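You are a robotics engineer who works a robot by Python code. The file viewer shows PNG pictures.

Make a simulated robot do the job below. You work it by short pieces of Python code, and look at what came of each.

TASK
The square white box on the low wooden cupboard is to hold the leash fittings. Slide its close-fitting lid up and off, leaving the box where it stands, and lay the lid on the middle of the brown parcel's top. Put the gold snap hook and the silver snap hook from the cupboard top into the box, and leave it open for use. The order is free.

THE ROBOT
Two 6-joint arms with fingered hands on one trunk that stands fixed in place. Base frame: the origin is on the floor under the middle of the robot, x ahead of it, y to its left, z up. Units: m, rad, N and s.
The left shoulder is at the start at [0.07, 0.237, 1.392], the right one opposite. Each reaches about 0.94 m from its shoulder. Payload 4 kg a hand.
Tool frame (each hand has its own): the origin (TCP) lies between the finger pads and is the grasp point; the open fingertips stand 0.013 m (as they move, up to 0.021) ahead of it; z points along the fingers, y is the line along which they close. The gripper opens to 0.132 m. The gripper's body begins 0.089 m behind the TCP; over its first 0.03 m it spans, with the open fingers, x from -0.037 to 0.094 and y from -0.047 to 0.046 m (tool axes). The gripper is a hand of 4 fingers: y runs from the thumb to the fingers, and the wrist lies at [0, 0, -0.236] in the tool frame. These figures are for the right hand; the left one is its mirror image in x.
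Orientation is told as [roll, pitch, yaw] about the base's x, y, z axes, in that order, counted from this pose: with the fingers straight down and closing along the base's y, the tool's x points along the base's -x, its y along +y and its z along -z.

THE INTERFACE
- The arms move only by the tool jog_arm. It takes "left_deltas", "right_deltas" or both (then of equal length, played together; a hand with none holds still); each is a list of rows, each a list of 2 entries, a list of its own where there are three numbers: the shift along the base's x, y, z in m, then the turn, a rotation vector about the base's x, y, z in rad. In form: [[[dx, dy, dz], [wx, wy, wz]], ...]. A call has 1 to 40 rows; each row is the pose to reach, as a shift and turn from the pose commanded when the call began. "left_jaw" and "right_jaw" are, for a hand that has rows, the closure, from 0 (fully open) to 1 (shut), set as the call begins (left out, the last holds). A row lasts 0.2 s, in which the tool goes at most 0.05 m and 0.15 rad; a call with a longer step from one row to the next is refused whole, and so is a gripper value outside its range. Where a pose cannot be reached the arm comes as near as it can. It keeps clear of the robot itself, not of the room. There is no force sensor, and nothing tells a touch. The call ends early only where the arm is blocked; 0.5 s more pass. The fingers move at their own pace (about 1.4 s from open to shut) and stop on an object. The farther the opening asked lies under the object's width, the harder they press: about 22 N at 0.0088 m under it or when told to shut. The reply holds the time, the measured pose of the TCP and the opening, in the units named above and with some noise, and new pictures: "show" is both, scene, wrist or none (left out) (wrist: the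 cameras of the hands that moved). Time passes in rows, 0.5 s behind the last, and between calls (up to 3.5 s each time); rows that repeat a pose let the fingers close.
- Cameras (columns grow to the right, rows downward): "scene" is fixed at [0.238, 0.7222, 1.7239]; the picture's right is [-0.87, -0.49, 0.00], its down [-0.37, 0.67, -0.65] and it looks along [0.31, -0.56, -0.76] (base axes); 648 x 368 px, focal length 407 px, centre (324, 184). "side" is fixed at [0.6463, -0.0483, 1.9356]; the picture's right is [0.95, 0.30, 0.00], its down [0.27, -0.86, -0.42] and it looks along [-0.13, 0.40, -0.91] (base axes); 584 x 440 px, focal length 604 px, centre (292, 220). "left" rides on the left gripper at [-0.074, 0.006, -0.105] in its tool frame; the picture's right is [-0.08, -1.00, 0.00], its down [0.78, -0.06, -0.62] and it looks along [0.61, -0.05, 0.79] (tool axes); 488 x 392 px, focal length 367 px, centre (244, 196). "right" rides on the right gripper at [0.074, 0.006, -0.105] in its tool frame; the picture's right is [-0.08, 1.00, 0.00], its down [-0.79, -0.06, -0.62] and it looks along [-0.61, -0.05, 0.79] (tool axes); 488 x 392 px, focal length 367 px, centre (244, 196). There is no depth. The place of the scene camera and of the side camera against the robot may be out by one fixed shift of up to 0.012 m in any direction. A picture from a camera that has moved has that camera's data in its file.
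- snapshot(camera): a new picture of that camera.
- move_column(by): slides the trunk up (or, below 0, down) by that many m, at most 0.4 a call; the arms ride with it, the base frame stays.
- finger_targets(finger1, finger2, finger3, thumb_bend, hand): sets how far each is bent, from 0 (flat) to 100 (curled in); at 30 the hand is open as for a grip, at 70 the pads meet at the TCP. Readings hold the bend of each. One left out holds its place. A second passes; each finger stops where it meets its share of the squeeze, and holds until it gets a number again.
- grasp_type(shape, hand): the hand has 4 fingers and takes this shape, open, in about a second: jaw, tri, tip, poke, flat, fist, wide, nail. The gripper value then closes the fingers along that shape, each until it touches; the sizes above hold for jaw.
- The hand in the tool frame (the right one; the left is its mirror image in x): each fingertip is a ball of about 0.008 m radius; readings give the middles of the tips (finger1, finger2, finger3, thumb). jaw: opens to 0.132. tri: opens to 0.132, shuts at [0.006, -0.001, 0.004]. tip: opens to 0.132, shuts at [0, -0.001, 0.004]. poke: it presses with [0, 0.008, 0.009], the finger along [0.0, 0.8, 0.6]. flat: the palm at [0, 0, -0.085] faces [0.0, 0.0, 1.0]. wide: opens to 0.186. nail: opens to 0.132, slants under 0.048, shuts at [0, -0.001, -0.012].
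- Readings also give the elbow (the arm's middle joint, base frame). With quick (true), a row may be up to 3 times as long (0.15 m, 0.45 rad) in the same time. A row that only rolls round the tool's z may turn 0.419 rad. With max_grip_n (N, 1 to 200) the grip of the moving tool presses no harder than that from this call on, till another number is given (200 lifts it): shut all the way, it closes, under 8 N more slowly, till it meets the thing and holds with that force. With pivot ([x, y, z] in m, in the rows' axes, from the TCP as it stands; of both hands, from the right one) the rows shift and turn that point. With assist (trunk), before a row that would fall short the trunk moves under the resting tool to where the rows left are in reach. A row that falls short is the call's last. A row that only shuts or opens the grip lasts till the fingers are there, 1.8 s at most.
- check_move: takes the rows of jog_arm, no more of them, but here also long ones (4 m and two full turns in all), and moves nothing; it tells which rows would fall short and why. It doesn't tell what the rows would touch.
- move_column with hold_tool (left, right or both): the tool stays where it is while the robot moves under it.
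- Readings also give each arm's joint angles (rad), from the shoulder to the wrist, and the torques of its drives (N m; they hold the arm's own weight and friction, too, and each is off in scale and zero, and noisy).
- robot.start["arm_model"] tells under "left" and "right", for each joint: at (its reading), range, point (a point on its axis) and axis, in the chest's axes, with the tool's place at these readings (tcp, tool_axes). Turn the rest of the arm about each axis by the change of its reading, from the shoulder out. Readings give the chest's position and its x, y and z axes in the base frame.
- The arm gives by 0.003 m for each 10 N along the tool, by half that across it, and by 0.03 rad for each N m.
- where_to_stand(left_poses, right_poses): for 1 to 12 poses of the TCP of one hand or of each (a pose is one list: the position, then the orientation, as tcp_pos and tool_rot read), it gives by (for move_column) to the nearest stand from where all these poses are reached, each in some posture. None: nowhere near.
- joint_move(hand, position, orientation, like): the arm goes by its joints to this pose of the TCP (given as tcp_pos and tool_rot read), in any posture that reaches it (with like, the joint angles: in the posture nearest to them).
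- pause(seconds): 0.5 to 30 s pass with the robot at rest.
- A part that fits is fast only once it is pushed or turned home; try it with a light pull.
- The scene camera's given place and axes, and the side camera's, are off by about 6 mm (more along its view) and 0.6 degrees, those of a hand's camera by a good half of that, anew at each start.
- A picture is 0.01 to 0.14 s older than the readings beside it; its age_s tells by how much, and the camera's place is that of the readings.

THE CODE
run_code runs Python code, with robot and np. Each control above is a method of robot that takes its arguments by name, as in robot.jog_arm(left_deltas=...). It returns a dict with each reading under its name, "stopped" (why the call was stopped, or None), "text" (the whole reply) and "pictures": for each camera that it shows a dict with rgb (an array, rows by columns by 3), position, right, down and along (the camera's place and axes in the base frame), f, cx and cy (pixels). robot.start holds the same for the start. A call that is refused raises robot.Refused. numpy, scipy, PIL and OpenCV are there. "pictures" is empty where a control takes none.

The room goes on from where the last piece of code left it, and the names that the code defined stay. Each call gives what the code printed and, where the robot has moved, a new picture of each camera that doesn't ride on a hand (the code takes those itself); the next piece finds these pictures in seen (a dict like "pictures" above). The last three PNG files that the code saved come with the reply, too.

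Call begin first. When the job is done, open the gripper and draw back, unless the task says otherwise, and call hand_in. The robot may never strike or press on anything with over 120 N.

Request:
begin()

```text
The code runs in /workdir/runs/start0.
time_s: 0.0
left_tcp_pos: [0.4641, 0.4777, 1.2054]
left_tool_rot: [0.001, 0.002, 0.0]
left_finger_gap: 0.1319
left_shape: jaw
left_bend: [30.0, 30.0, 30.0, 30.0]
left_fingertips: [[-0.0233, 0.0745, 0.0047], [-0.0002, 0.0737, 0.0049], [0.0227, 0.0737, 0.0054], [-0.0003, -0.0756, 0.0032]]
left_joint angles: [-0.267, 2.129, 0.0, 1.878, -1.108, 1.154, -1.286]
left_joint torques: [8.48, 15.65, -0.16, -2.74, -0.02, 0.02, -0.05]
left_elbow: [0.1492, 0.5439, 1.5674]
right_tcp_pos: [0.4349, -0.3697, 1.1118]
right_tool_rot: [0.0, 0.001, -0.002]
right_finger_gap: 0.1322
right_shape: jaw
right_bend: [30.0, 30.0, 30.0, 30.0]
right_fingertips: [[0.0234, 0.0746, 0.0054], [-0.0003, 0.0739, 0.0042], [-0.0229, 0.0746, 0.0048], [-0.0007, -0.0752, 0.0045]]
right_joint angles: [-0.541, 2.414, 0.0, 2.142, -1.141, 0.679, 2.18]
right_joint torques: [9.86, 6.87, -0.21, -3.48, 0.05, 0.02, -0.02]
right_elbow: [0.2334, -0.4739, 1.6052]
trunk travel left (down, up): [-0.875, 0.065]
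chest position: [0.0004, -0.0004, 1.3909]
chest axes: [[1.0, -0.0001, -0.0003], [0.0001, 1.0, 0.0], [0.0003, 0.0, 1.0]]
at 0 s; pictures: scene, side
```

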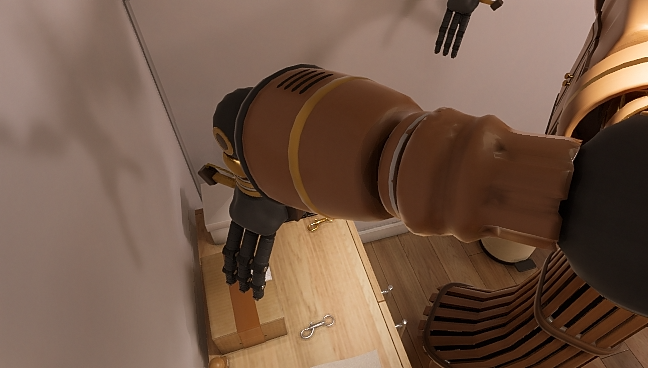

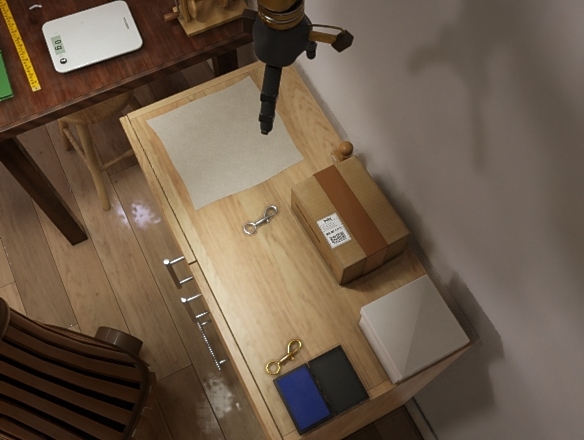

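```python
from PIL import Image
import json
print(robot.start.keys())
P={}
for c in ['scene','side','left','right']:
    r=robot.snapshot(camera=c)
    p=r['pictures'][c]; P[c]=p
    print(c,{k:v for k,v in p.items() if k!='rgb'})
def save(p,name,s=2,crop=None):
    im=Image.fromarray(np.asarray(p['rgb']).astype(np.uint8))
    if crop: im=im.crop(crop)
    im=im.resize((int(im.width*s),int(im.height*s)),Image.LANCZOS); im.save(name)
save(P['side'],'side.png',2.5);save(P['left'],'left.png');save(P['right'],'right.png')
print(robot.start['arm_model'])
```

```text
dict_keys(['stopped', 'text', 'time_s', 'left_tcp_pos', 'left_tool_rot', 'left_finger_gap', 'left_shape', 'left_bend', 'left_fingertips', 'left_joint angles', 'left_joint torques', 'left_elbow', 'right_tcp_pos', 'right_tool_rot', 'right_finger_gap', 'right_shape', 'right_bend', 'right_fingertips', 'right_joint angles', 'right_joint torques', 'right_elbow', 'trunk travel left (down, up)', 'chest position', 'chest axes', 'pictures', 'arm_model'])
scene {'position': array([0.238 , 0.7222, 1.7239]), 'right': array([-0.8741, -0.4858,  0.    ]), 'down': array([-0.3712,  0.6678, -0.6452]), 'along': array([ 0.3135, -0.564 , -0.764 ]), 'f': 407.1, 'cx': 324.0, 'cy': 184.0, 'age_s': 0.108}
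side {'position': array([ 0.6463, -0.0483,  1.9356]), 'right': array([0.9533, 0.3019, 0.    ]), 'down': array([ 0.2738, -0.8648, -0.4209]), 'along': array([-0.1271,  0.4013, -0.9071]), 'f': 604.4, 'cx': 292.0, 'cy': 220.0, 'age_s': 0.093}
left {'position': array([0.5385, 0.4831, 1.3089]), 'right': array([ 7.67e-02, -9.97e-01,  5.00e-04]), 'down': array([-0.7847, -0.0601,  0.617 ]), 'along': array([-0.6151, -0.0477, -0.787 ]), 'f': 367.3, 'cx': 244.0, 'cy': 196.0, 'age_s': 0.114}
right {'position': array([ 0.3615, -0.3646,  1.2159]), 'right': array([7.840e-02, 9.969e-01, 8.000e-04]), 'down': array([ 0.7855, -0.0622,  0.6157]), 'along': array([ 0.6138, -0.0477, -0.788 ]), 'f': 367.3, 'cx': 244.0, 'cy': 196.0, 'age_s': 0.122}
{'left': {'at': [-0.26651, 2.12895, 0.0, 1.87815, -1.10846, 1.15296, -1.28683], 'range': [[-1.15192, 2.96706], [-0.40143, 2.56563], [0.0, 0.0], [0.03491, 2.51327], [-2.86234, 2.86234], [-2.00713, 2.00713], [-3.00197, 3.00197]], 'point': [[0.0696, 0.1637, 0.0003], [0.0696, 0.2367, 0.0003], [0.0846, 0.3279, 0.0552], [0.1497, 0.5407, 0.1752], [0.2589, 0.5379, 0.1436], [0.4627, 0.4783, 0.0495], [0.4627, 0.4783, -0.0055]], 'axis': [[0.0, -1.0, 0.0], [0.9648, 0.0, -0.2631], [0.0, 0.0, 0.0], [-0.2232, 0.5297, -0.8183], [-0.8774, 0.2565, 0.4054], [0.2805, 0.9598, -0.0002], [-0.0003, 0.0003, 1.0]], 'slides': [False, False, False, False, False, False, False], 'tcp': [0.4628, 0.4782, -0.1869], 'tool_axes': [[-1.0, 0.0004, -0.0003], [0.0004, 1.0, -0.0003], [0.0003, -0.0003, -1.0]]}, 'right': {'at': [-0.54018, 2.41309, 0.0, 2.14169, -1.14145, 0.67823, 2.17974], 'range': [[-1.15192, 2.96706], [-0.40143, 2.56563], [0.0, 0.0], [0.03491, 2.51327], [-2.86234, 2.86234], [-2.00713, 2.00713], [-3.00197, 3.00197]], 'point': [[0.0696, -0.1638, 0.0003], [0.0696, -0.2368, 0.0003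], [0.1108, -0.3084, 0.0691], [0.2339, -0.4754, 0.2136], [0.3147, -0.4536, 0.1366], [0.4342, -0.37, -0.0442], [0.4342, -0.37, -0.0992]], 'axis': [[0.0, -1.0, 0.0], [-0.8577, 0.0, 0.5141], [0.0, 0.0, 0.0], [0.3422, 0.7461, 0.5711], [0.5145, 0.3598, -0.7784], [-0.5724, 0.82, 0.0007], [0.0, 0.0009, -1.0]], 'slides': [False, False, False, False, False, False, False], 'tcp': [0.4342, -0.3698, -0.2805], 'tool_axes': [[-1.0, -0.0004, 0.0], [-0.0004, 1.0, 0.0009], [0.0, 0.0009, -1.0]]}}
at 0 s; pictures: side.png, left.png, right.png
```

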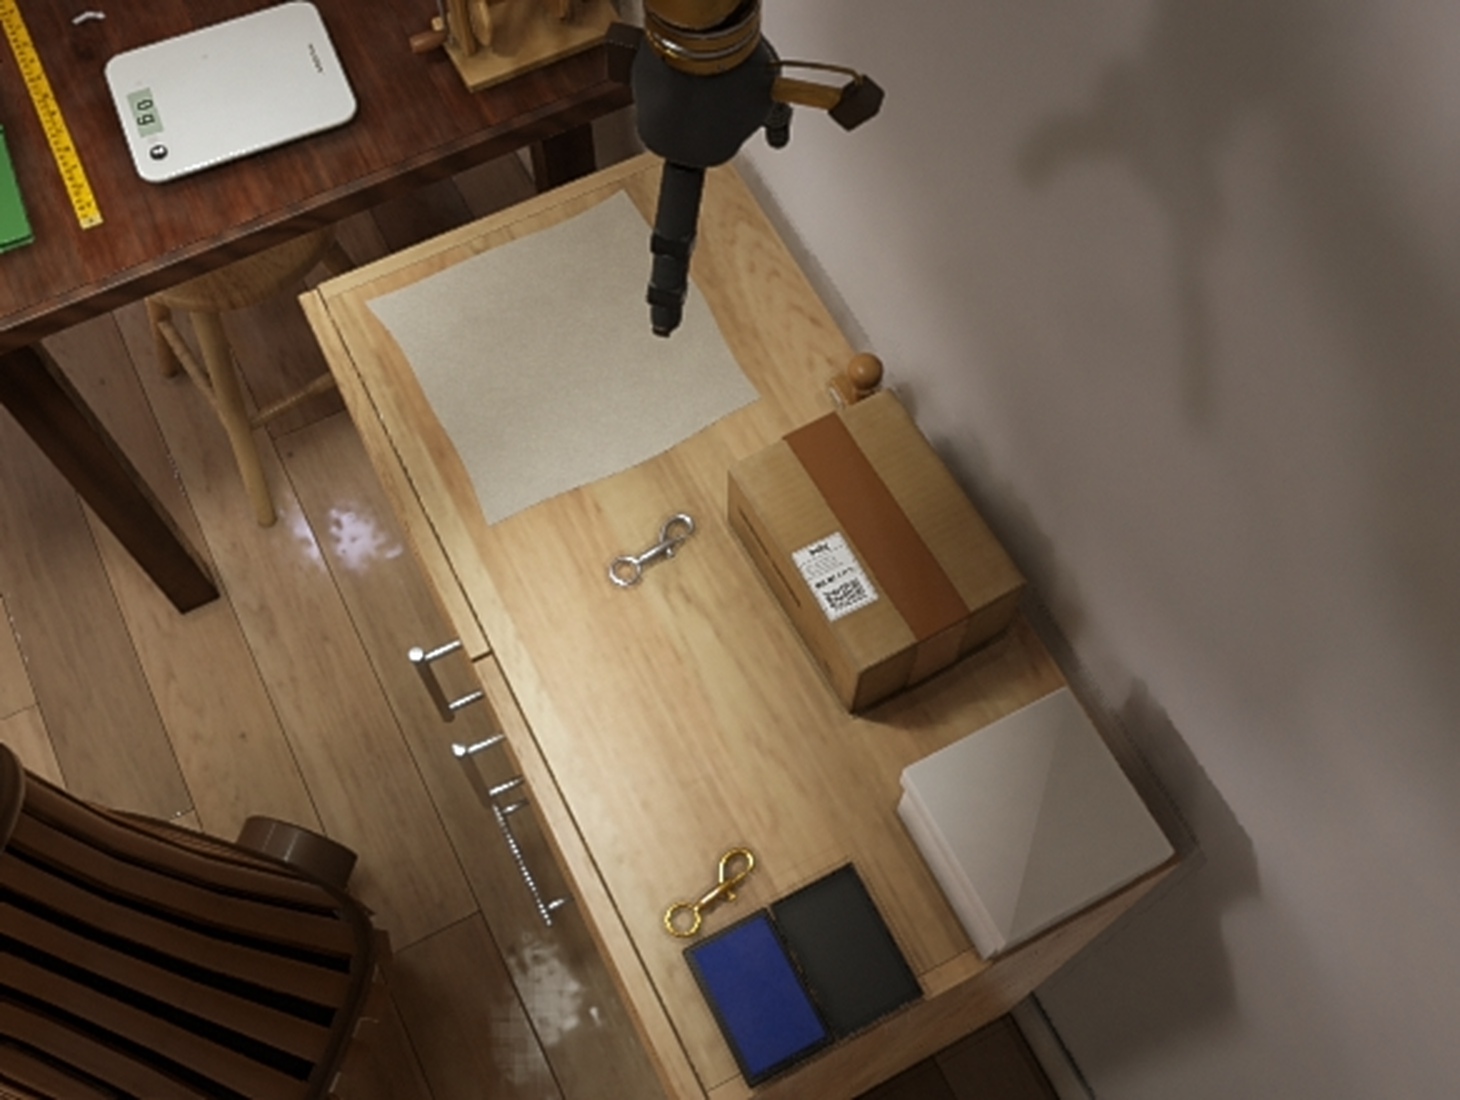

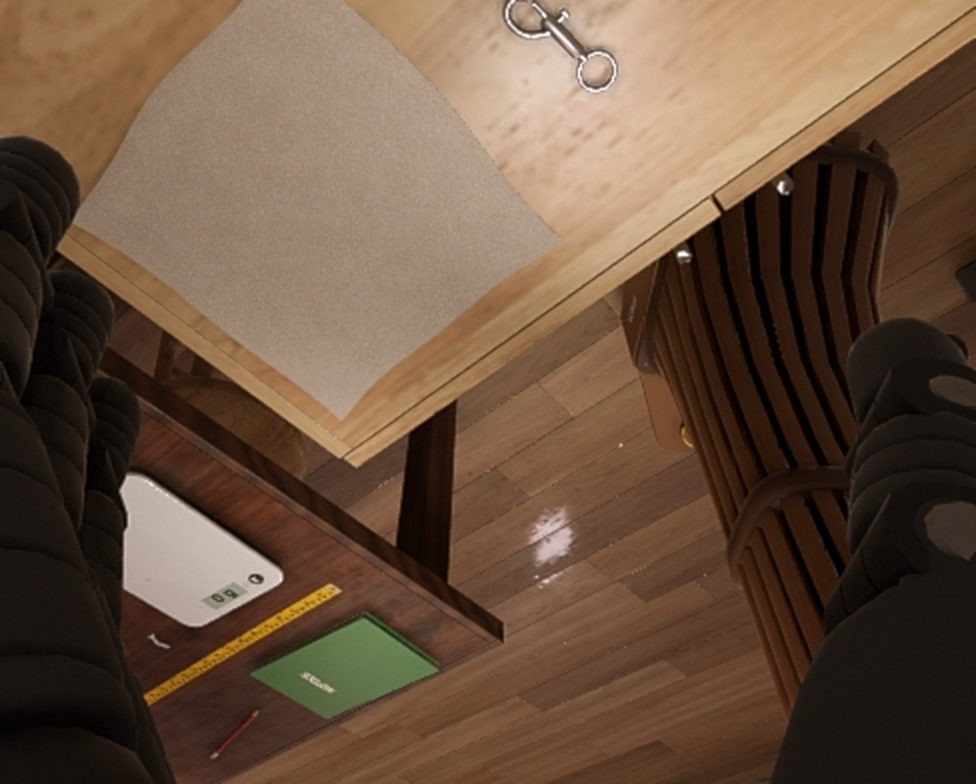

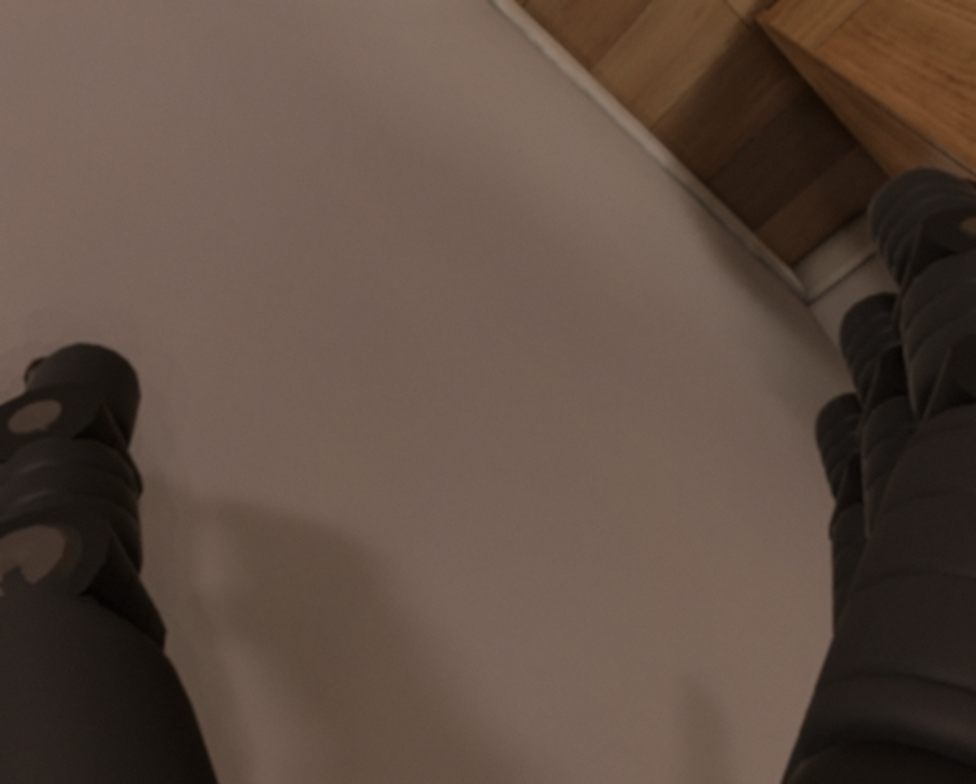

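```python
def ray(p,u,v):
    d=np.array(p['along'])+np.array(p['right'])*(u-p['cx'])/p['f']+np.array(p['down'])*(v-p['cy'])/p['f']
    return np.array(p['position']),d/np.linalg.norm(d)
def tri(*obs):
    A=np.zeros((3,3));b=np.zeros(3);rs=[]
    for p,u,v in obs:
        o,d=ray(p,u,v);M=np.eye(3)-np.outer(d,d);A+=M;b+=M@o;rs.append((o,M))
    x=np.linalg.solve(A,b)
    return x.round(4),[round(float(np.linalg.norm(M@(x-o))),4) for o,M in rs]
def onz(p,u,v,z):
    o,d=ray(p,u,v);return (o+d*(z-o[2])/d[2]).round(4)
def proj(p,x):
    d=np.array(x)-p['position'];z=d@p['along']
    return np.array([p['cx']+p['f']*(d@p['right'])/z,p['cy']+p['f']*(d@p['down'])/z])
S,L,C=P['side'],P['left'],P['scene']
print('silver ring',tri((S,625/2.5,570/2.5),(L,597/2,70/2)))
print('paper corner',tri((S,490/2.5,524/2.5),(L,565/2,240/2)))
print('paper corner2',tri((S,367/2.5,302/2.5),(L,343/2,420/2)))
print('cup corner',tri((S,299/2.5,296/2.5),(L,358/2,466/2)))
print('door gap',tri((S,473/2.5,659/2.5),(L,721/2,211/2)))
save(C,'scene.png',4,(170,170,430,368))
save(S,'side.png',5,(250,130,500,440))
```

```text
silver ring (array([0.4154, 0.4041, 0.8154]), [0.0019, 0.0019])
paper corner (array([0.2967, 0.4084, 0.8169]), [0.0025, 0.0025])
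paper corner2 (array([0.1124, 0.5785, 0.8176]), [0.0013, 0.0013])
cup corner (array([0.0496, 0.569 , 0.8107]), [0.0023, 0.0023])
door gap (array([0.3243, 0.297 , 0.808 ]), [0.0021, 0.0021])
at 0 s; pictures: scene.png, side.png
```

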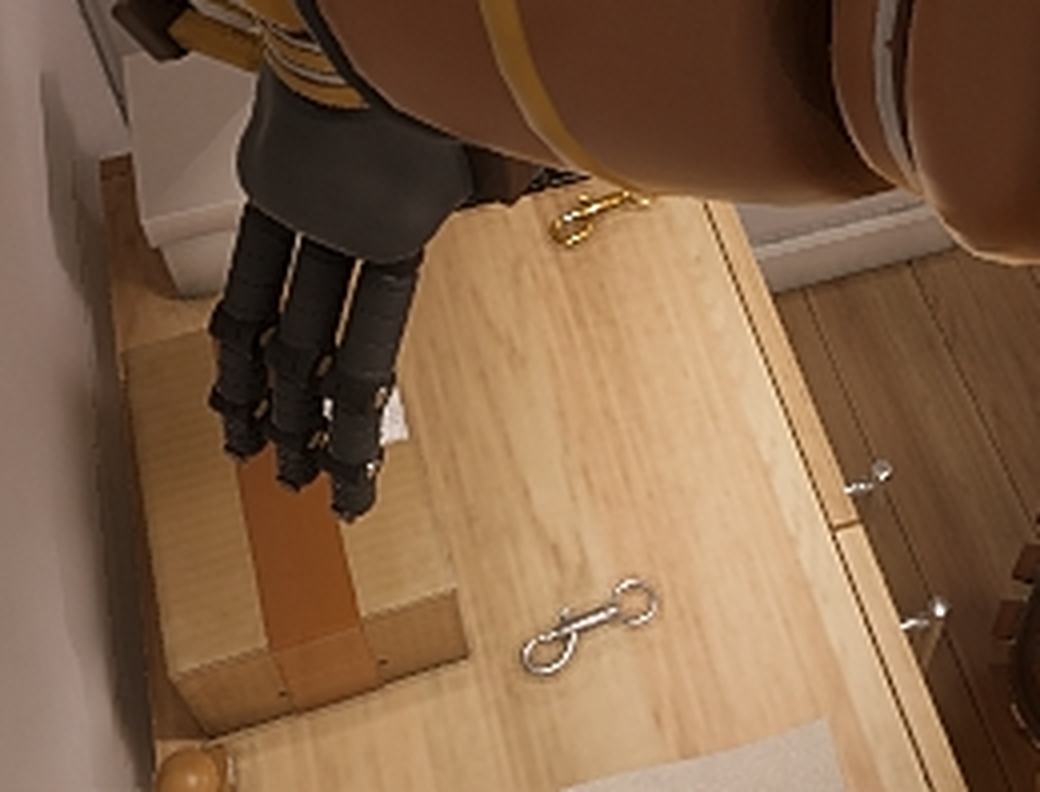

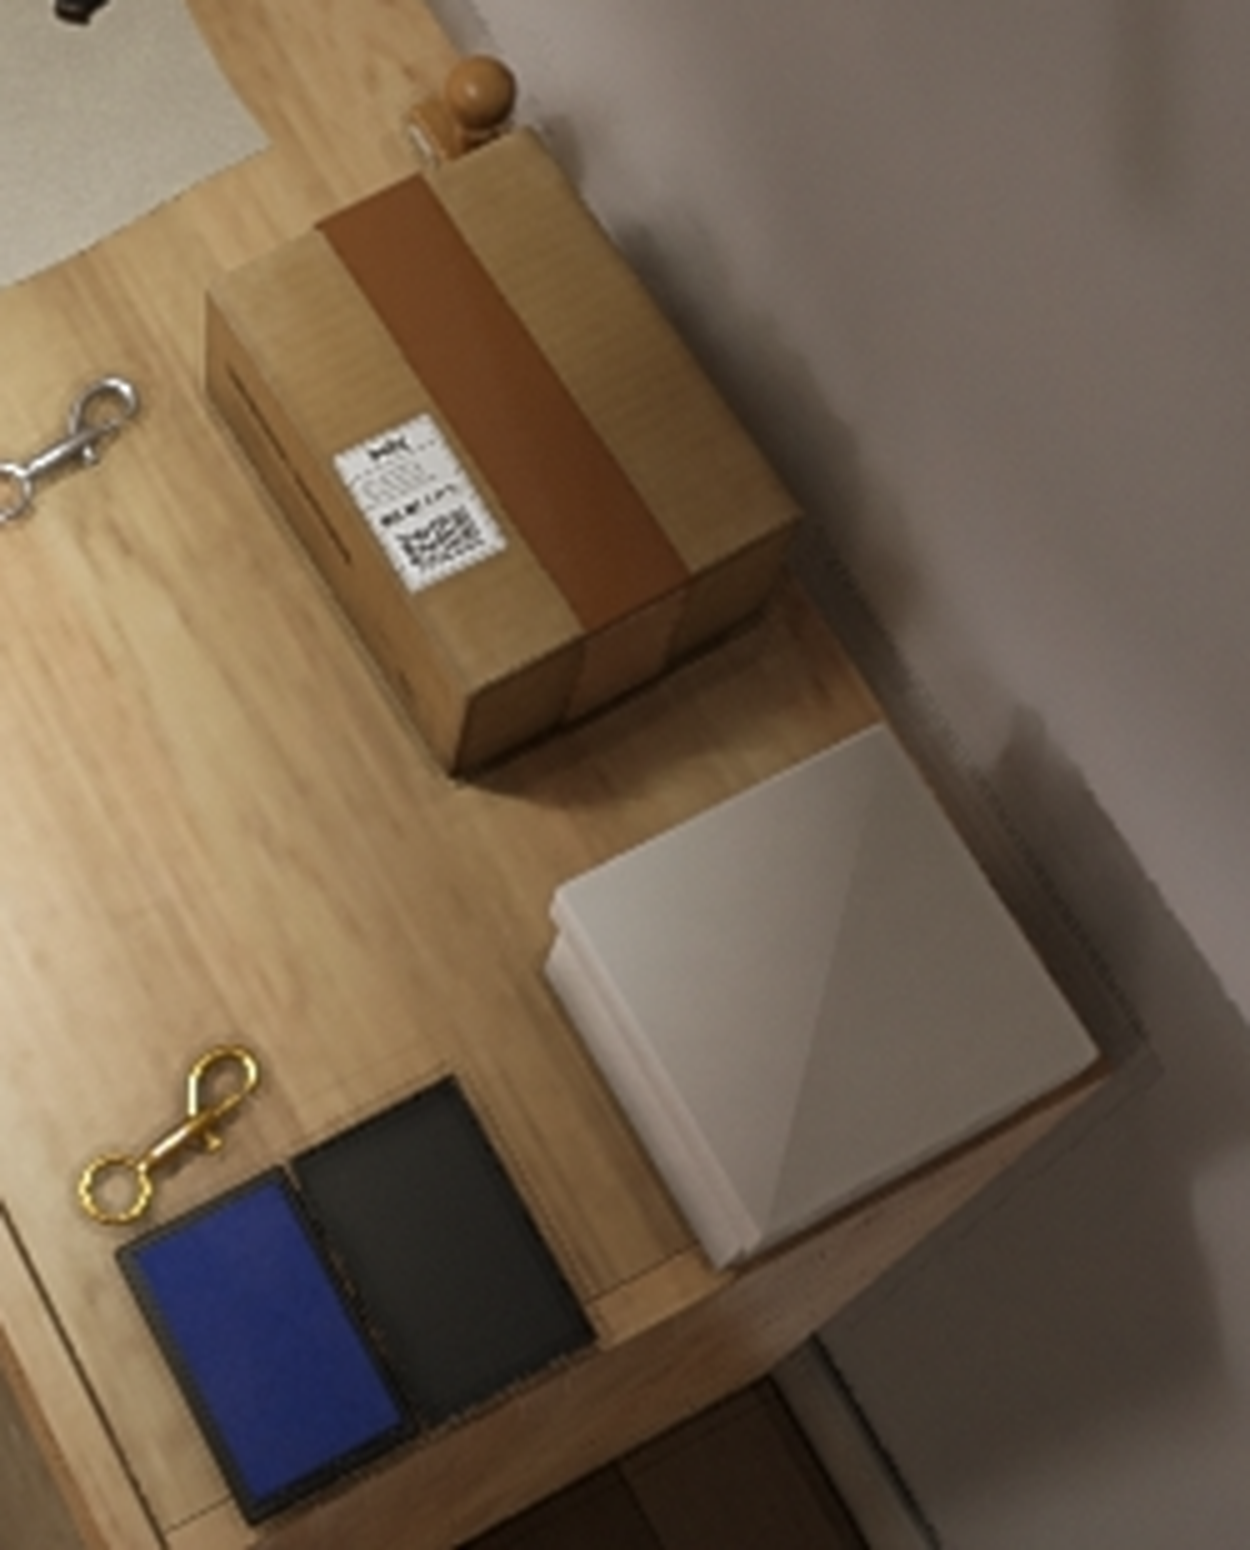

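```python
zt=0.812
def s5(u,v): return (250+u/5,130+v/5)
def c4(u,v): return (170+u/4,170+v/4)
for n,uv in dict(box_bl=(545,968),box_br=(722,1268),parc_b1=(455,775),parc_b2=(205,390),goldring=(115,1187),goldhook=(224,1080),silv_hook=(105,405),pad1=(115,1253),pad2=(452,1075),pad3=(597,1340),pad4=(253,1527),cupcorner=(1160,1060)).items():
    print(n,onz(S,*s5(*uv),zt))
print('parcel top',tri((S,*s5(208,290)),(C,*c4(455,587))),tri((S,*s5(535,130)),(C,*c4(172,675))),tri((S,*s5(800,515)),(C,*c4(122,352))))
print('parcel bot',tri((S,*s5(205,390)),(C,*c4(468,655))))
print('box top',tri((S,*s5(880,725)),(C,*c4(141,222))),tri((S,*s5(1100,1055)),(C,*c4(122,55))))
for z in (0.88,0.9,0.92):
    pts=[onz(S,*s5(*uv),z) for uv in [(556,888),(880,725),(1100,1055),(757,1245)]]
    print(z,pts,[np.linalg.norm(pts[i]-pts[i-1]).round(4) for i in range(4)])
for z in (0.88,0.9,0.92):
    pts=[onz(S,*s5(*uv),z) for uv in [(208,290),(535,130),(800,515),(467,692)]]
    print(z,pts,[np.linalg.norm(pts[i]-pts[i-1]).round(4) for i in range(4)])
```

```text
box_bl [0.6756 0.2805 0.812 ]
box_br [0.7657 0.192  0.812 ]
parc_b1 [0.6223 0.3443 0.812 ]
parc_b2 [0.4786 0.4742 0.812 ]
goldring [0.5458 0.153  0.812 ]
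goldhook [0.5722 0.2029 0.812 ]
silv_hook [0.4414 0.4552 0.812 ]
pad1 [0.5533 0.1304 0.812 ]
pad2 [0.6529 0.2304 0.812 ]
pad3 [0.7287 0.1536 0.812 ]
pad4 [0.6293 0.0552 0.812 ]
cupcorner [0.9044 0.316  0.812 ]
parcel top (array([0.4768, 0.4721, 0.9013]), [0.0038, 0.0038]) (array([0.578 , 0.5793, 0.8999]), [0.0049, 0.0049]) (array([0.7173, 0.4481, 0.9023]), [0.0027, 0.0027])
parcel bot (array([0.4753, 0.4735, 0.8097]), [0.0035, 0.0035])
box top (array([0.7631, 0.3742, 0.9065]), [0.0024, 0.0024]) (array([0.8594, 0.2781, 0.9088]), [0.0033, 0.0033])
0.88 [array([0.67  , 0.2903, 0.88  ]), array([0.7682, 0.3866, 0.88  ]), array([0.8683, 0.2893, 0.88  ]), array([0.7681, 0.1886, 0.88  ])] [np.float64(0.1413), np.float64(0.1375), np.float64(0.1396), np.float64(0.1421)]
0.9 [array([0.6695, 0.2839, 0.9   ]), array([0.7659, 0.3784, 0.9   ]), array([0.8641, 0.2829, 0.9   ]), array([0.7658, 0.1841, 0.9   ])] [np.float64(0.1387), np.float64(0.135), np.float64(0.137), np.float64(0.1394)]
0.92 [array([0.6691, 0.2775, 0.92  ]), array([0.7636, 0.3702, 0.92  ]), array([0.8599, 0.2765, 0.92  ]), array([0.7635, 0.1796, 0.92  ])] [np.float64(0.136), np.float64(0.1324), np.float64(0.1344), np.float64(0.1367)]
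0.88 [array([0.4766, 0.4848, 0.88  ]), array([0.5807, 0.5946, 0.88  ]), array([0.7211, 0.4606, 0.88  ]), array([0.6193, 0.3531, 0.88  ])] [np.float64(0.1942), np.float64(0.1513), np.float64(0.1941), np.float64(0.1481)]
0.9 [array([0.4798, 0.4747, 0.9   ]), array([0.582 , 0.5825, 0.9   ]), array([0.7197, 0.4509, 0.9   ]), array([0.6198, 0.3455, 0.9   ])] [np.float64(0.1905), np.float64(0.1485), np.float64(0.1905), np.float64(0.1452)]
0.92 [array([0.4831, 0.4646, 0.92  ]), array([0.5832, 0.5703, 0.92  ]), array([0.7183, 0.4413, 0.92  ]), array([0.6203, 0.3379, 0.92  ])] [np.float64(0.1868), np.float64(0.1456), np.float64(0.1868), np.float64(0.1425)]
at 0 s; pictures: none, as the robot has not moved
```

```python
from scipy.spatial.transform import Rotation as Rot
np.set_printoptions(precision=4,suppress=True)
eA=np.array([1,1,0])/2**.5; eB=np.array([1,-1,0])/2**.5; eZ=np.array([0,0,1.])
def W(A,B,z): return A*eA+B*eB+z*eZ
def AB(x): x=np.array(x);return np.array([x@eA,x@eB,x[2]]).round(4)
R0=np.diag([-1.,1,-1])
def Rof(rpy): return Rot.from_euler('xyz',rpy).as_matrix()@R0
def rpyof(R): return Rot.from_matrix(R@R0.T).as_euler('xyz')
def rv(v): return Rot.from_rotvec(v).as_matrix()
def Rt(yaw,tiltA=0,tiltB=0):
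    # fingers lean toward +A by tiltA, toward +B by tiltB (deg)
    return rv(-eA*np.radians(tiltB))@rv(eB*np.radians(tiltA))@Rof([0,0,np.radians(yaw)])
print(AB(Rt(45,20)[:,2]),AB(Rt(45,0,20)[:,2]))
Rr=P['right']
print('room corner',AB(onz(Rr,795/2,265/2,0)),AB(onz(Rr,510/2,0,0)),AB(onz(Rr,808/2,300/2,0.08)),AB(onz(Rr,490/2,0,0.08)))
print('cup corner',AB(onz(Rr,757/2,20/2,zt)))
print('skirt side',AB(onz(S,*s5(815,1335),0.0)),AB(onz(S,*s5(815,1335),0.08)))
print('scene skirting',AB(onz(C,*c4(775,292),0)),AB(onz(C,*c4(950,248),0)))
def pose(p,R): return list(map(float,p))+list(map(float,rpyof(R)))
for tl in (0,5,10,15,20):
    print(tl,robot.where_to_stand(left_poses=[pose(W(.742,.342,.89),Rt(45,tl)),pose(W(.742,.342,.96),Rt(45,tl))])['text'])
for tl in (90,80,70,60,50):
    print(tl,robot.where_to_stand(right_poses=[pose(W(.71,.342,.845),Rt(45,tl))])['text'])
```

```text
[ 0.342   0.     -0.9397] [ 0.      0.342  -0.9397]
room corner [0.854  0.6395 0.    ] [0.1613 0.6533 0.    ] [0.8745 0.6576 0.08  ] [0.1295 0.6621 0.08  ]
cup corner [0.152  0.4864 0.812 ]
skirt side [0.891  0.4055 0.    ] [0.8717 0.4089 0.08  ]
scene skirting [0.1952 0.637  0.    ] [-0.0385  0.6376  0.    ]
0 by: None
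5 by: None
10 by: None
15 by: -0.2
20 by: -0.2
code4:24: UserWarning: Gimbal lock detected. Setting third angle to zero since it is not possible to uniquely determine all angles.
  print(tl,robot.where_to_stand(right_poses=[pose(W(.71,.342,.845),Rt(45,tl))])['text'])
90 by: None
80 by: None
70 by: None
60 by: None
50 by: None
at 0 s; pictures: scene, side
```

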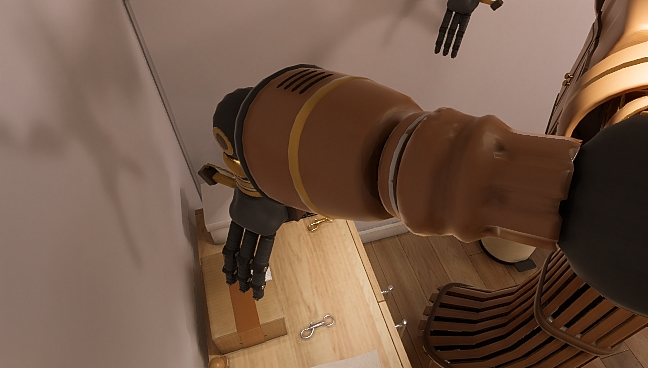

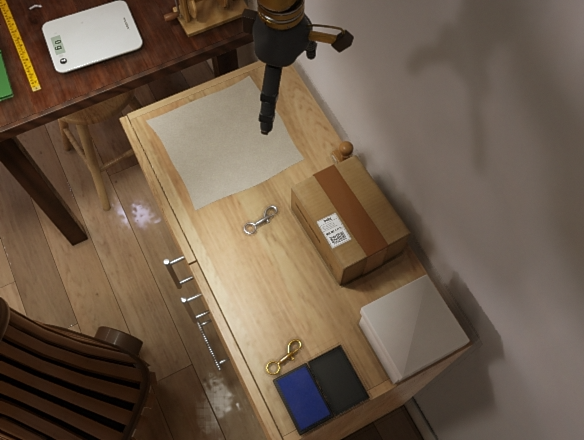

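```python
from scipy.optimize import least_squares
import warnings; warnings.filterwarnings('ignore')
AM=robot.start['arm_model']
def fk(hand,q,cz=1.3909):
    m=AM[hand];T=np.eye(4);pts=[]
    for i in range(7):
        a=np.array(m['axis'][i]);p=np.array(m['point'][i])
        pts.append(T[:3,:3]@p+T[:3,3]+[0,0,cz])
        if np.linalg.norm(a)<.5: continue
        R=rv(a/np.linalg.norm(a)*(q[i]-m['at'][i]));Ti=np.eye(4);Ti[:3,:3]=R;Ti[:3,3]=p-R@p;T=T@Ti
    return T[:3,:3]@np.array(m['tcp'])+T[:3,3]+[0,0,cz],T[:3,:3]@np.array(m['tool_axes']).T,np.array(pts)
IDX=[0,1,3,4,5,6]
def ik1(hand,p,R,cz,q0):
    rg=np.array(AM[hand]['range'])[IDX]
    def f(x):
        q=np.zeros(7);q[IDX]=x;a,b,_=fk(hand,q,cz)
        return np.r_[a-p,0.2*Rot.from_matrix(b@R.T).as_rotvec()]
    s=least_squares(f,np.clip(np.array(q0)[IDX],rg[:,0]+1e-4,rg[:,1]-1e-4),bounds=(rg[:,0],rg[:,1]))
    q=np.zeros(7);q[IDX]=s.x;return q,np.linalg.norm(s.fun)
def iks(hand,p,R,cz,n=20):
    rg=np.array(AM[hand]['range']);out=[];rng=np.random.default_rng(0)
    for k in range(n):
        q,e=ik1(hand,p,R,cz,rng.uniform(rg[:,0],rg[:,1]))
        if e<1e-3 and not any(np.abs(q-o).max()<.05 for o in out): out.append(q)
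    return out
for tl in (80,70,60,50):
    print(tl,robot.where_to_stand(right_poses=[pose(W(.71,.342,.845),Rt(-135,tl))])['text'])
    for cz in (1.19,1.1):
        for q in iks('right',W(.71,.342,.845),Rt(-135,tl),cz): print('  ',cz,q.round(2),AB(fk('right',q,cz)[2][3]))
for tl in (5,10,15,20):
    for cz in (1.19,1.1):
        for q in iks('left',W(.742,.342,.89),Rt(45,tl),cz): print('L',tl,cz,q.round(2),AB(fk('left',q,cz)[2][3]))
```

```text
80 by: None
70 by: None
60 by: None
50 by: None
L 5 1.19 [ 1.18  0.05  0.    0.62 -0.04 -1.73  2.3 ] [0.4709 0.1117 1.0812]
L 5 1.1 [ 1.29  0.05  0.    0.65 -0.05 -1.88  2.29] [0.4783 0.1189 1.0314]
L 10 1.19 [ 1.09  0.03  0.    0.78 -0.11 -1.74  2.31] [0.4584 0.1098 1.0524]
L 10 1.1 [ 1.21  0.03  0.    0.81 -0.12 -1.89  2.29] [0.4685 0.1197 1.0034]
L 15 1.19 [ 1.02  0.    0.    0.9  -0.18 -1.73  2.31] [0.4456 0.1084 1.0301]
L 15 1.1 [ 1.14  0.    0.    0.93 -0.19 -1.88  2.28] [0.4578 0.1205 0.9808]
L 20 1.19 [ 0.96 -0.02  0.    1.   -0.26 -1.71  2.3 ] [0.4322 0.1073 1.0111]
L 20 1.1 [ 1.09 -0.02  0.    1.03 -0.27 -1.86  2.26] [0.4461 0.1214 0.9611]
at 0 s; pictures: scene, side
```

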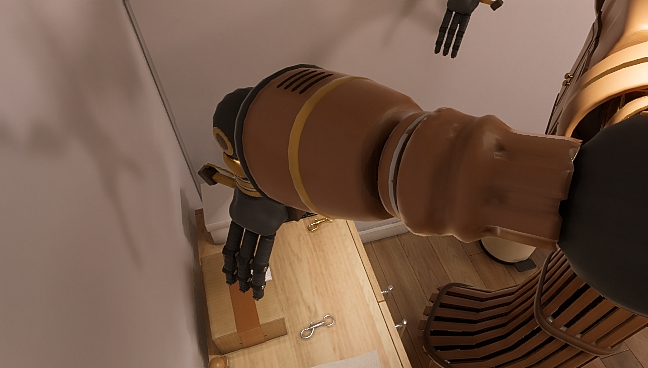

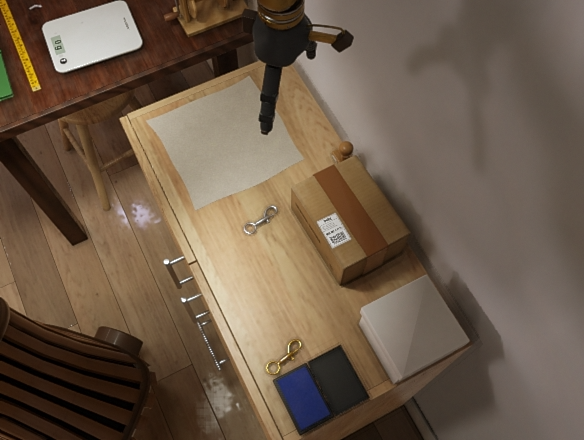

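```python
q0=np.array(robot.start['left_joint angles'])
for p0 in [(0.36,0.42,1.22),(0.33,0.45,1.2)]:
  qa,e=ik1('left',np.array(p0),Rof([0,0,0]),1.391,q0);print('start',qa.round(2),e,AB(p0))
  for p1,R1 in [((0.46,0.30,1.15),Rt(0,0)),((0.46,0.30,1.15),rv([0,-.7,0])@R0),((0.48,0.28,1.15),Rt(45,45))]:
    for q in iks('left',np.array(p1),R1,1.391):
        tr=np.array([AB(fk('left',qa+(q-qa)*s)[0]) for s in np.linspace(0,1,21)])
        print(AB(p1),q.round(2),'min',tr.min(0),'max',tr.max(0))
```

```text
start [ 0.21  1.57  0.    2.24 -1.43  1.79 -0.88] 0.01591148184511864 [ 0.5515 -0.0424  1.22  ]
start [ 0.14  1.57  0.    2.22 -1.47  1.85 -0.91] 0.04492465037208868 [ 0.5515 -0.0849  1.2   ]
at 0 s; pictures: none, as the robot has not moved
```

```python
for p0 in [(0.464,0.478,1.205),(0.38,0.40,1.15),(0.40,0.40,1.10)]:
  qa,e=ik1('left',np.array(p0),Rof([0,0,0]),1.391,q0);print('start',qa.round(2),e,AB(p0))
  for p1,R1 in [((0.46,0.30,1.0),Rt(0,0)),((0.52,0.26,1.08),rv([0,-.6,0])@R0),((0.52,0.28,1.05),Rt(45,30))]:
    for q in iks('left',np.array(p1),R1,1.391,30):
        tr=np.array([AB(fk('left',qa+(q-qa)*s)[0]) for s in np.linspace(0,1,21)])
        print(AB(p1),q.round(2),'min',tr.min(0),'max',tr.max(0))
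```

```text
start [-0.27  2.14  0.    1.87 -1.1   1.15 -1.29] 3.848069156449637e-13 [ 0.6661 -0.0099  1.205 ]
[0.5515 0.1838 1.08  ] [ 0.1   0.16  0.    2.32  0.14 -1.81  1.68] min [ 0.5515 -0.0099  1.0799] max [0.7559 0.1883 1.309 ]
[0.5657 0.1697 1.05  ] [ 0.18 -0.2   0.    2.13 -0.58 -1.85  2.06] min [ 0.5657 -0.0099  1.0499] max [0.7855 0.1767 1.3007]
[0.5657 0.1697 1.05  ] [ 0.18 -0.2   0.    2.13  2.56  1.85 -1.08] min [ 0.4599 -0.1057  1.0499] max [0.6814 0.1697 1.4632]
start [-0.02  1.57  0.    2.27 -1.58  1.56 -0.87] 0.0015985593924131402 [ 0.5515 -0.0141  1.15  ]
[0.5515 0.1838 1.08  ] [ 0.1   0.16  0.    2.32  0.14 -1.81  1.68] min [ 0.4643 -0.0131  1.0799] max [0.7018 0.235  1.4162]
[0.5657 0.1697 1.05  ] [ 0.18 -0.2   0.    2.13 -0.58 -1.85  2.06] min [ 0.5008 -0.0131  1.0499] max [0.7332 0.2452 1.4082]
[0.5657 0.1697 1.05  ] [ 0.18 -0.2   0.    2.13  2.56  1.85 -1.08] min [ 0.3164 -0.1215  1.0499] max [0.6441 0.1697 1.4487]
start [-0.41  2.02  0.    2.2  -1.46  0.98 -0.88] 8.073836846554093e-10 [0.5657 0.     1.1   ]
[0.5515 0.1838 1.08  ] [ 0.1   0.16  0.    2.32  0.14 -1.81  1.68] min [0.5248 0.     1.0799] max [0.7207 0.2118 1.323 ]
[0.5657 0.1697 1.05  ] [ 0.18 -0.2   0.    2.13 -0.58 -1.85  2.06] min [0.5488 0.     1.0499] max [0.7488 0.2056 1.3267]
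[0.5657 0.1697 1.05  ] [ 0.18 -0.2   0.    2.13  2.56  1.85 -1.08] min [ 0.3617 -0.0998  1.0499] max [0.6641 0.1697 1.4589]
at 0 s; pictures: none, as the robot has not moved
```

```python
CMD={'left':[np.array(robot.start['left_tcp_pos']),Rof([0,0,0])],'right':[np.array(robot.start['right_tcp_pos']),Rof([0,0,0])]}
LAST={}
def rep(r,hand='left'):
    LAST['r']=r
    p=np.array(r[hand+'_tcp_pos']);R=Rof(r[hand+'_tool_rot'])
    print('t',r['time_s'],'stop',r['stopped'],'| AB',AB(p),'err',AB(p-CMD[hand][0]),'rot err',Rot.from_matrix(R@CMD[hand][1].T).as_rotvec().round(3),'gap',r[hand+'_finger_gap'],'cz',r['chest position'][2])
    print('   q',r[hand+'_joint angles'],'tau',r[hand+'_joint torques'],'elbow',AB(r[hand+'_elbow']))
def rows_to(hand,p,R,v=0.03,w=0.1,hold=0):
    p0,Rc=CMD[hand];d=np.array(p)-p0;rvv=Rot.from_matrix(R@Rc.T).as_rotvec()
    n=max(1,int(np.ceil(max(np.linalg.norm(d)/v,np.linalg.norm(rvv)/w)-1e-9)))
    rows=[[list(map(float,d*k/n)),list(map(float,rvv*k/n))] for k in range(1,n+1)]
    return rows+[rows[-1]]*hold
def go(p=None,R=None,hand='left',v=0.03,w=0.1,hold=0,jaw=None,check=True,quiet=False,**kw):
    p=CMD[hand][0] if p is None else np.array(p,float);R=CMD[hand][1] if R is None else R
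    rows=rows_to(hand,p,R,v,w,hold);assert len(rows)<=40,len(rows)
    a={hand+'_deltas':rows}
    if jaw is not None:a[hand+'_jaw']=float(jaw)
    r=robot.jog_arm(**a,**kw);CMD[hand]=[p.copy(),R.copy()]
    if r['stopped']:
        print(r['text']);CMD[hand]=[np.array(r[hand+'_tcp_pos']),Rof(r[hand+'_tool_rot'])]
    LAST['r']=r
    if not quiet: rep(r,hand)
    return r
def chk(p,R,hand='left'):
    print(robot.check_move(**{hand+'_deltas':rows_to(hand,p,R,0.05,0.15)})['text'])
def snap(c,name=None,s=2,crop=None):
    p=robot.snapshot(camera=c)['pictures'][c]
    if name: save(p,name,s,crop)
    return p
chk([0.40,0.40,1.10],R0)
r=go([0.40,0.40,1.10],R0)
R1=rv([0,-.6,0])@R0;p1=np.array([0.52,0.25,1.08])
q=iks('left',p1,R1,1.391)[0];print(q)
```

```text
every row is in reach
left fingertips at the last pose, as now bent (base frame): [[0.422, 0.475, 1.095], [0.399, 0.475, 1.095], [0.376, 0.475, 1.095], [0.399, 0.325, 1.096]]
t 1.4 stop None | AB [ 0.5616 -0.003   1.1002] err [-0.0041 -0.003   0.0002] rot err [ 0.003  0.002 -0.   ] gap 0.1319 cz 1.391
   q [-0.386, 1.981, 0.0, 2.22, -1.494, 1.023, -0.862] tau [7.12, 13.82, -0.2, -0.39, 0.06, -0.02, -0.06] elbow [ 0.5097 -0.2909  1.5151]
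[ 0.1038  0.0899  0.      2.3183  0.0817 -1.8199  1.634 ]
at 1 s; pictures: scene, side
```

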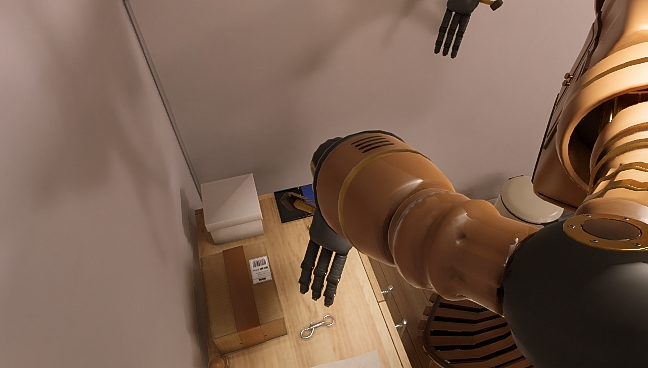

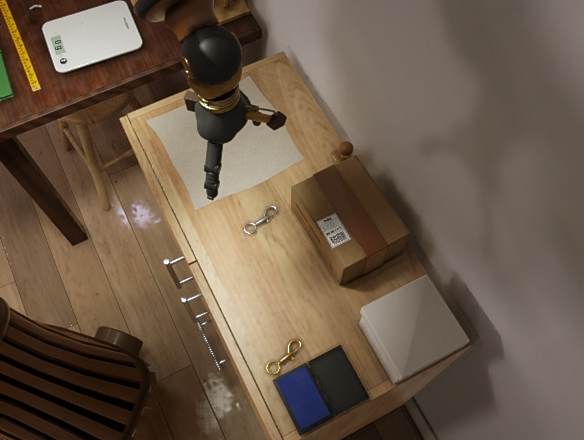

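```python
REF={'scene':seen['scene'],'side':seen['side']}
r=robot.joint_move(hand='left',position=list(map(float,p1)),orientation=list(map(float,rpyof(R1))),like=list(map(float,q)))
CMD['left']=[p1.copy(),R1.copy()];rep(r)
save(REF['scene'],'scene.png',7,(185,160,325,290))
L1=snap('left','left.png')
```

```text
Traceback (most recent call last):
  File "code9", line 3, in <module>
    r=robot.joint_move(hand='left',position=list(map(float,p1)),orientation=list(map(float,rpyof(R1))),like=list(map(float,q)))
Refused: it found no way there; nothing moved
at 1 s; pictures: scene, side
```

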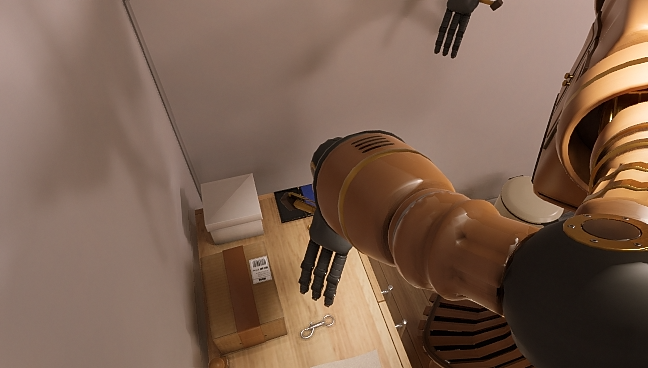

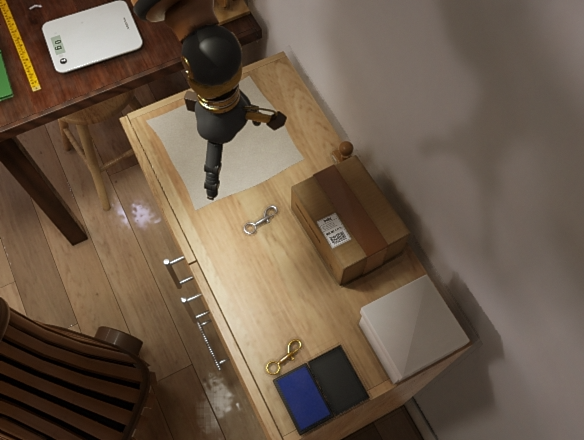

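```python
qa=np.array(LAST['r']['left_joint angles']);qb=q.copy()
for s in np.linspace(0,1,11):
    qq=qa+(qb-qa)*s;p,R,pts=fk('left',qq)
    print(round(s,1),qq.round(2),'tcp',AB(p),'z',AB(R[:,2]).round(2),'elb',pts[3].round(2),'wr',pts[5].round(2))
```

```text
0.0 [-0.39  1.98  0.    2.22 -1.49  1.02 -0.86] tcp [ 0.5614 -0.0035  1.0989] z [ 0. -0. -1.] elb [0.15 0.57 1.51] wr [0.39 0.4  1.34]
0.1 [-0.34  1.79  0.    2.23 -1.34  0.74 -0.61] tcp [0.5243 0.0895 1.1124] z [-0.15  0.44 -0.88] elb [0.13 0.59 1.46] wr [0.38 0.41 1.32]
0.2 [-0.29  1.6   0.    2.24 -1.18  0.45 -0.36] tcp [0.5179 0.167  1.1688] z [-0.16  0.8  -0.58] elb [0.1  0.59 1.39] wr [0.38 0.41 1.31]
0.3 [-0.24  1.41  0.    2.25 -1.02  0.17 -0.11] tcp [0.5443 0.209  1.2428] z [-0.01  0.98 -0.2 ] elb [0.09 0.59 1.33] wr [0.37 0.4  1.29]
0.4 [-0.19  1.22  0.    2.26 -0.86 -0.11  0.14] tcp [0.5949 0.2107 1.3044] z [0.24 0.96 0.12] elb [0.08 0.57 1.27] wr [0.37 0.39 1.28]
0.5 [-0.14  1.04  0.    2.27 -0.71 -0.4   0.39] tcp [0.653  0.1827 1.3297] z [0.54 0.8  0.27] elb [0.07 0.54 1.21] wr [0.37 0.38 1.27]
0.6 [-0.09  0.85  0.    2.28 -0.55 -0.68  0.64] tcp [0.699  0.146  1.3096] z [0.78 0.58 0.22] elb [0.08 0.51 1.15] wr [0.37 0.36 1.26]
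0.7 [-0.04  0.66  0.    2.29 -0.39 -0.97  0.89] tcp [0.7163 0.122  1.2521] z [ 0.92  0.39 -0.01] elb [0.09 0.46 1.11] wr [0.37 0.33 1.25]
0.8 [ 0.01  0.47  0.    2.3  -0.23 -1.25  1.13] tcp [0.6949 0.1236 1.1785] z [ 0.89  0.31 -0.32] elb [0.1  0.4  1.07] wr [0.38 0.31 1.26]
0.9 [ 0.05  0.28  0.    2.31 -0.08 -1.54  1.38] tcp [0.6346 0.1508 1.1143] z [ 0.71  0.33 -0.63] elb [0.12 0.34 1.05] wr [0.38 0.28 1.26]
1.0 [ 0.1   0.09  0.    2.32  0.08 -1.82  1.63] tcp [0.5445 0.1909 1.0799] z [ 0.4   0.4  -0.83] elb [0.14 0.27 1.04] wr [0.39 0.25 1.27]
at 1 s; pictures: none, as the robot has not moved
```

```python
def jm(qq,hand='left'):
    cz=LAST['r']['chest position'][2]
    p,R,_=fk(hand,qq,cz)
    r=robot.joint_move(hand=hand,position=list(map(float,p)),orientation=list(map(float,rpyof(R))),like=list(map(float,qq)))
    R=Rot.from_matrix(R).as_matrix()
    CMD[hand]=[p.copy(),R.copy()];rep(r,hand);return r
for s in (0.45,0.75,1.0):
    qq=qa+(qb-qa)*s
    r=jm(qq)
    if r['stopped'] or np.abs(np.array(r['left_joint angles'])-qq).max()>0.3: print('unexpected',r['text']);break
save(REF['scene'],'scene.png',7,(185,160,325,290))
L1=snap('left','left.png')
```

```text
Traceback (most recent call last):
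  File "code11", line 10, in <module>
    r=jm(qq)
  File "code11", line 5, in jm
    r=robot.joint_move(hand=hand,position=list(map(float,p)),orientation=list(map(float,rpyof(R))),like=list(map(float,qq)))
Refused: it found no way there; nothing moved
at 1 s; pictures: scene, side
```

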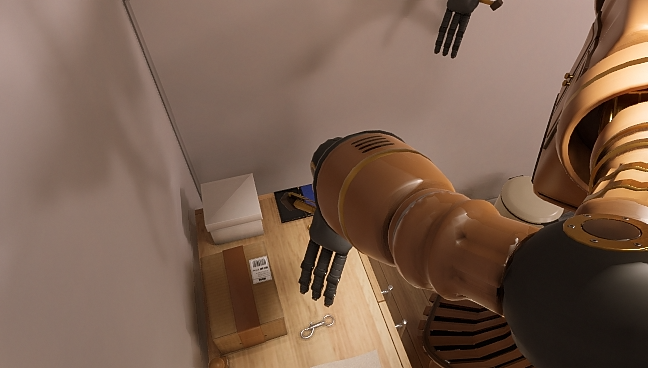

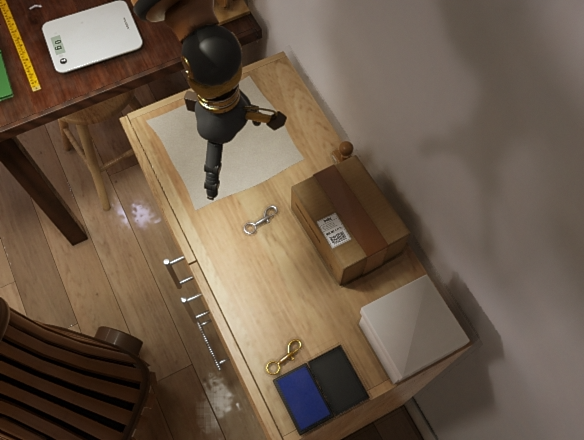

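```python
for s in (0.1,0.3,0.45,0.75,1.0):
    p,R,_=fk('left',qa+(qb-qa)*s)
    print(s,end=' ');chk(p,R)
    print(robot.where_to_stand(left_poses=[pose(p,R)])['text'])
print('box');chk(W(.742,.342,1.0),Rt(45,25))
print('gold');chk([0.56,0.18,0.9],Rt(0))
```

```text
0.1 every row is in reach
left fingertips at the last pose, as now bent (base frame): [[0.429, 0.375, 1.074], [0.408, 0.366, 1.073], [0.387, 0.356, 1.073], [0.461, 0.245, 1.144]]
by: 0.0
0.3 left hand would fall short: row 6, 7, 8, 9, 10, 11, 12, 13 (row 6: the arm can't take that pose from this posture; short by 0.012 m and 0.105 rad; another posture of the arm reaches the last pose; with assist the robot looks for a place from which the rows are in reach)
left fingertips at the last pose, as now bent (base frame): [[0.502, 0.222, 1.172], [0.492, 0.208, 1.187], [0.482, 0.194, 1.202], [0.579, 0.262, 1.297]]
by: 0.0
0.45 left hand would fall short: row 9, 10, 11, 12, 13, 14, 15, 16, 17, 18, 19, 20 (row 9: the arm can't take that pose from this posture; short by 0.009 m and 0.105 rad; another posture of the arm reaches the last pose; with assist the robot looks for a place from which the rows are in reach)
left fingertips at the last pose, as now bent (base frame): [[0.564, 0.229, 1.299], [0.559, 0.23, 1.321], [0.554, 0.231, 1.344], [0.612, 0.37, 1.326]]
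by: 0.0
0.75 left hand would fall short: row 7, 8, 9, 10, 11 (row 7: joint 2 at its end (1 is at the shoulder); short by 0.008 m and 0.052 rad; another posture of the arm reaches the last pose; with assist the robot looks for a place from which the rows are in reach)
left fingertips at the last pose, as now bent (base frame): [[0.605, 0.42, 1.291], [0.594, 0.44, 1.286], [0.584, 0.46, 1.281], [0.585, 0.401, 1.142]]
by: 0.0
1.0 left hand would fall short: row 3, 4 (row 3: joint 2 at its end (1 is at the shoulder); short by 0.039 m and 0.105 rad; another posture of the arm reaches the last pose; with assist the robot looks for a place from which the rows are in reach)
left fingertips at the last pose, as now bent (base frame): [[0.541, 0.325, 1.089], [0.522, 0.325, 1.076], [0.503, 0.325, 1.063], [0.521, 0.175, 1.076]]
by: 0.0
box
left hand would fall short: row 2, 3, 4, 5, 6, 7, 8 (row 2: joint 2 at its end (1 is at the shoulder); short by 0.007 m and 0.017 rad; another posture of the arm reaches the last pose; with assist the robot looks for a place from which the rows are in reach)
left fingertips at the last pose, as now bent (base frame): [[0.729, 0.352, 1.005], [0.715, 0.337, 0.995], [0.7, 0.322, 0.986], [0.82, 0.231, 0.996]]
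gold
left hand would fall short: row 2, 3, 4, 5, 6, 7 (row 2: joint 2 at its end (1 is at the shoulder); short by 0.017 m and 0.0 rad; another posture of the arm reaches the last pose; with assist the robot looks for a place from which the rows are in reach)
left fingertips at the last pose, as now bent (base frame): [[0.582, 0.255, 0.895], [0.559, 0.255, 0.895], [0.536, 0.255, 0.895], [0.559, 0.105, 0.896]]
at 1 s; pictures: scene, side
```

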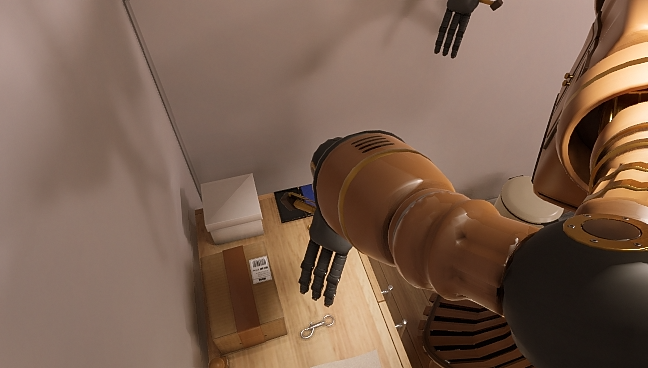

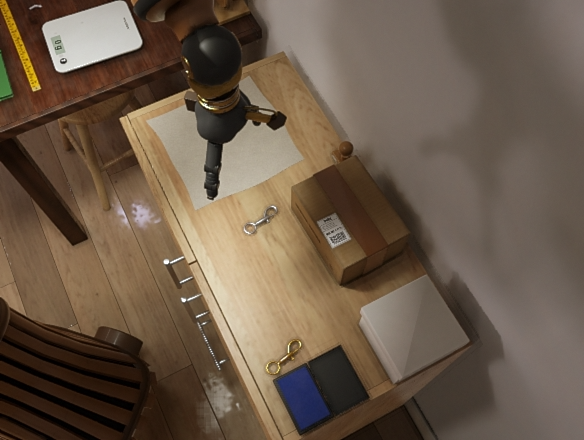

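```python
for s in (0.3,0.27,0.15,0.08):
    qq=qa+(qb-qa)*s
    try:
        r=jm(qq);print('ok',s,qq.round(2));break
    except robot.Refused as e: print(s,e)
```

```text
t 3.6 stop None | AB [0.5459 0.2096 1.2435] err [0.0016 0.0006 0.0006] rot err [-0.003  0.    -0.005] gap 0.132 cz 1.3909
   q [-0.239, 1.407, 0.0, 2.248, -1.007, 0.176, -0.134] tau [6.16, 14.86, -0.21, 2.9, 0.1, -0.66, -0.02] elbow [ 0.481  -0.355   1.3282]
ok 0.3 [-0.24  1.41  0.    2.25 -1.02  0.17 -0.11]
at 4 s; pictures: scene, side
```

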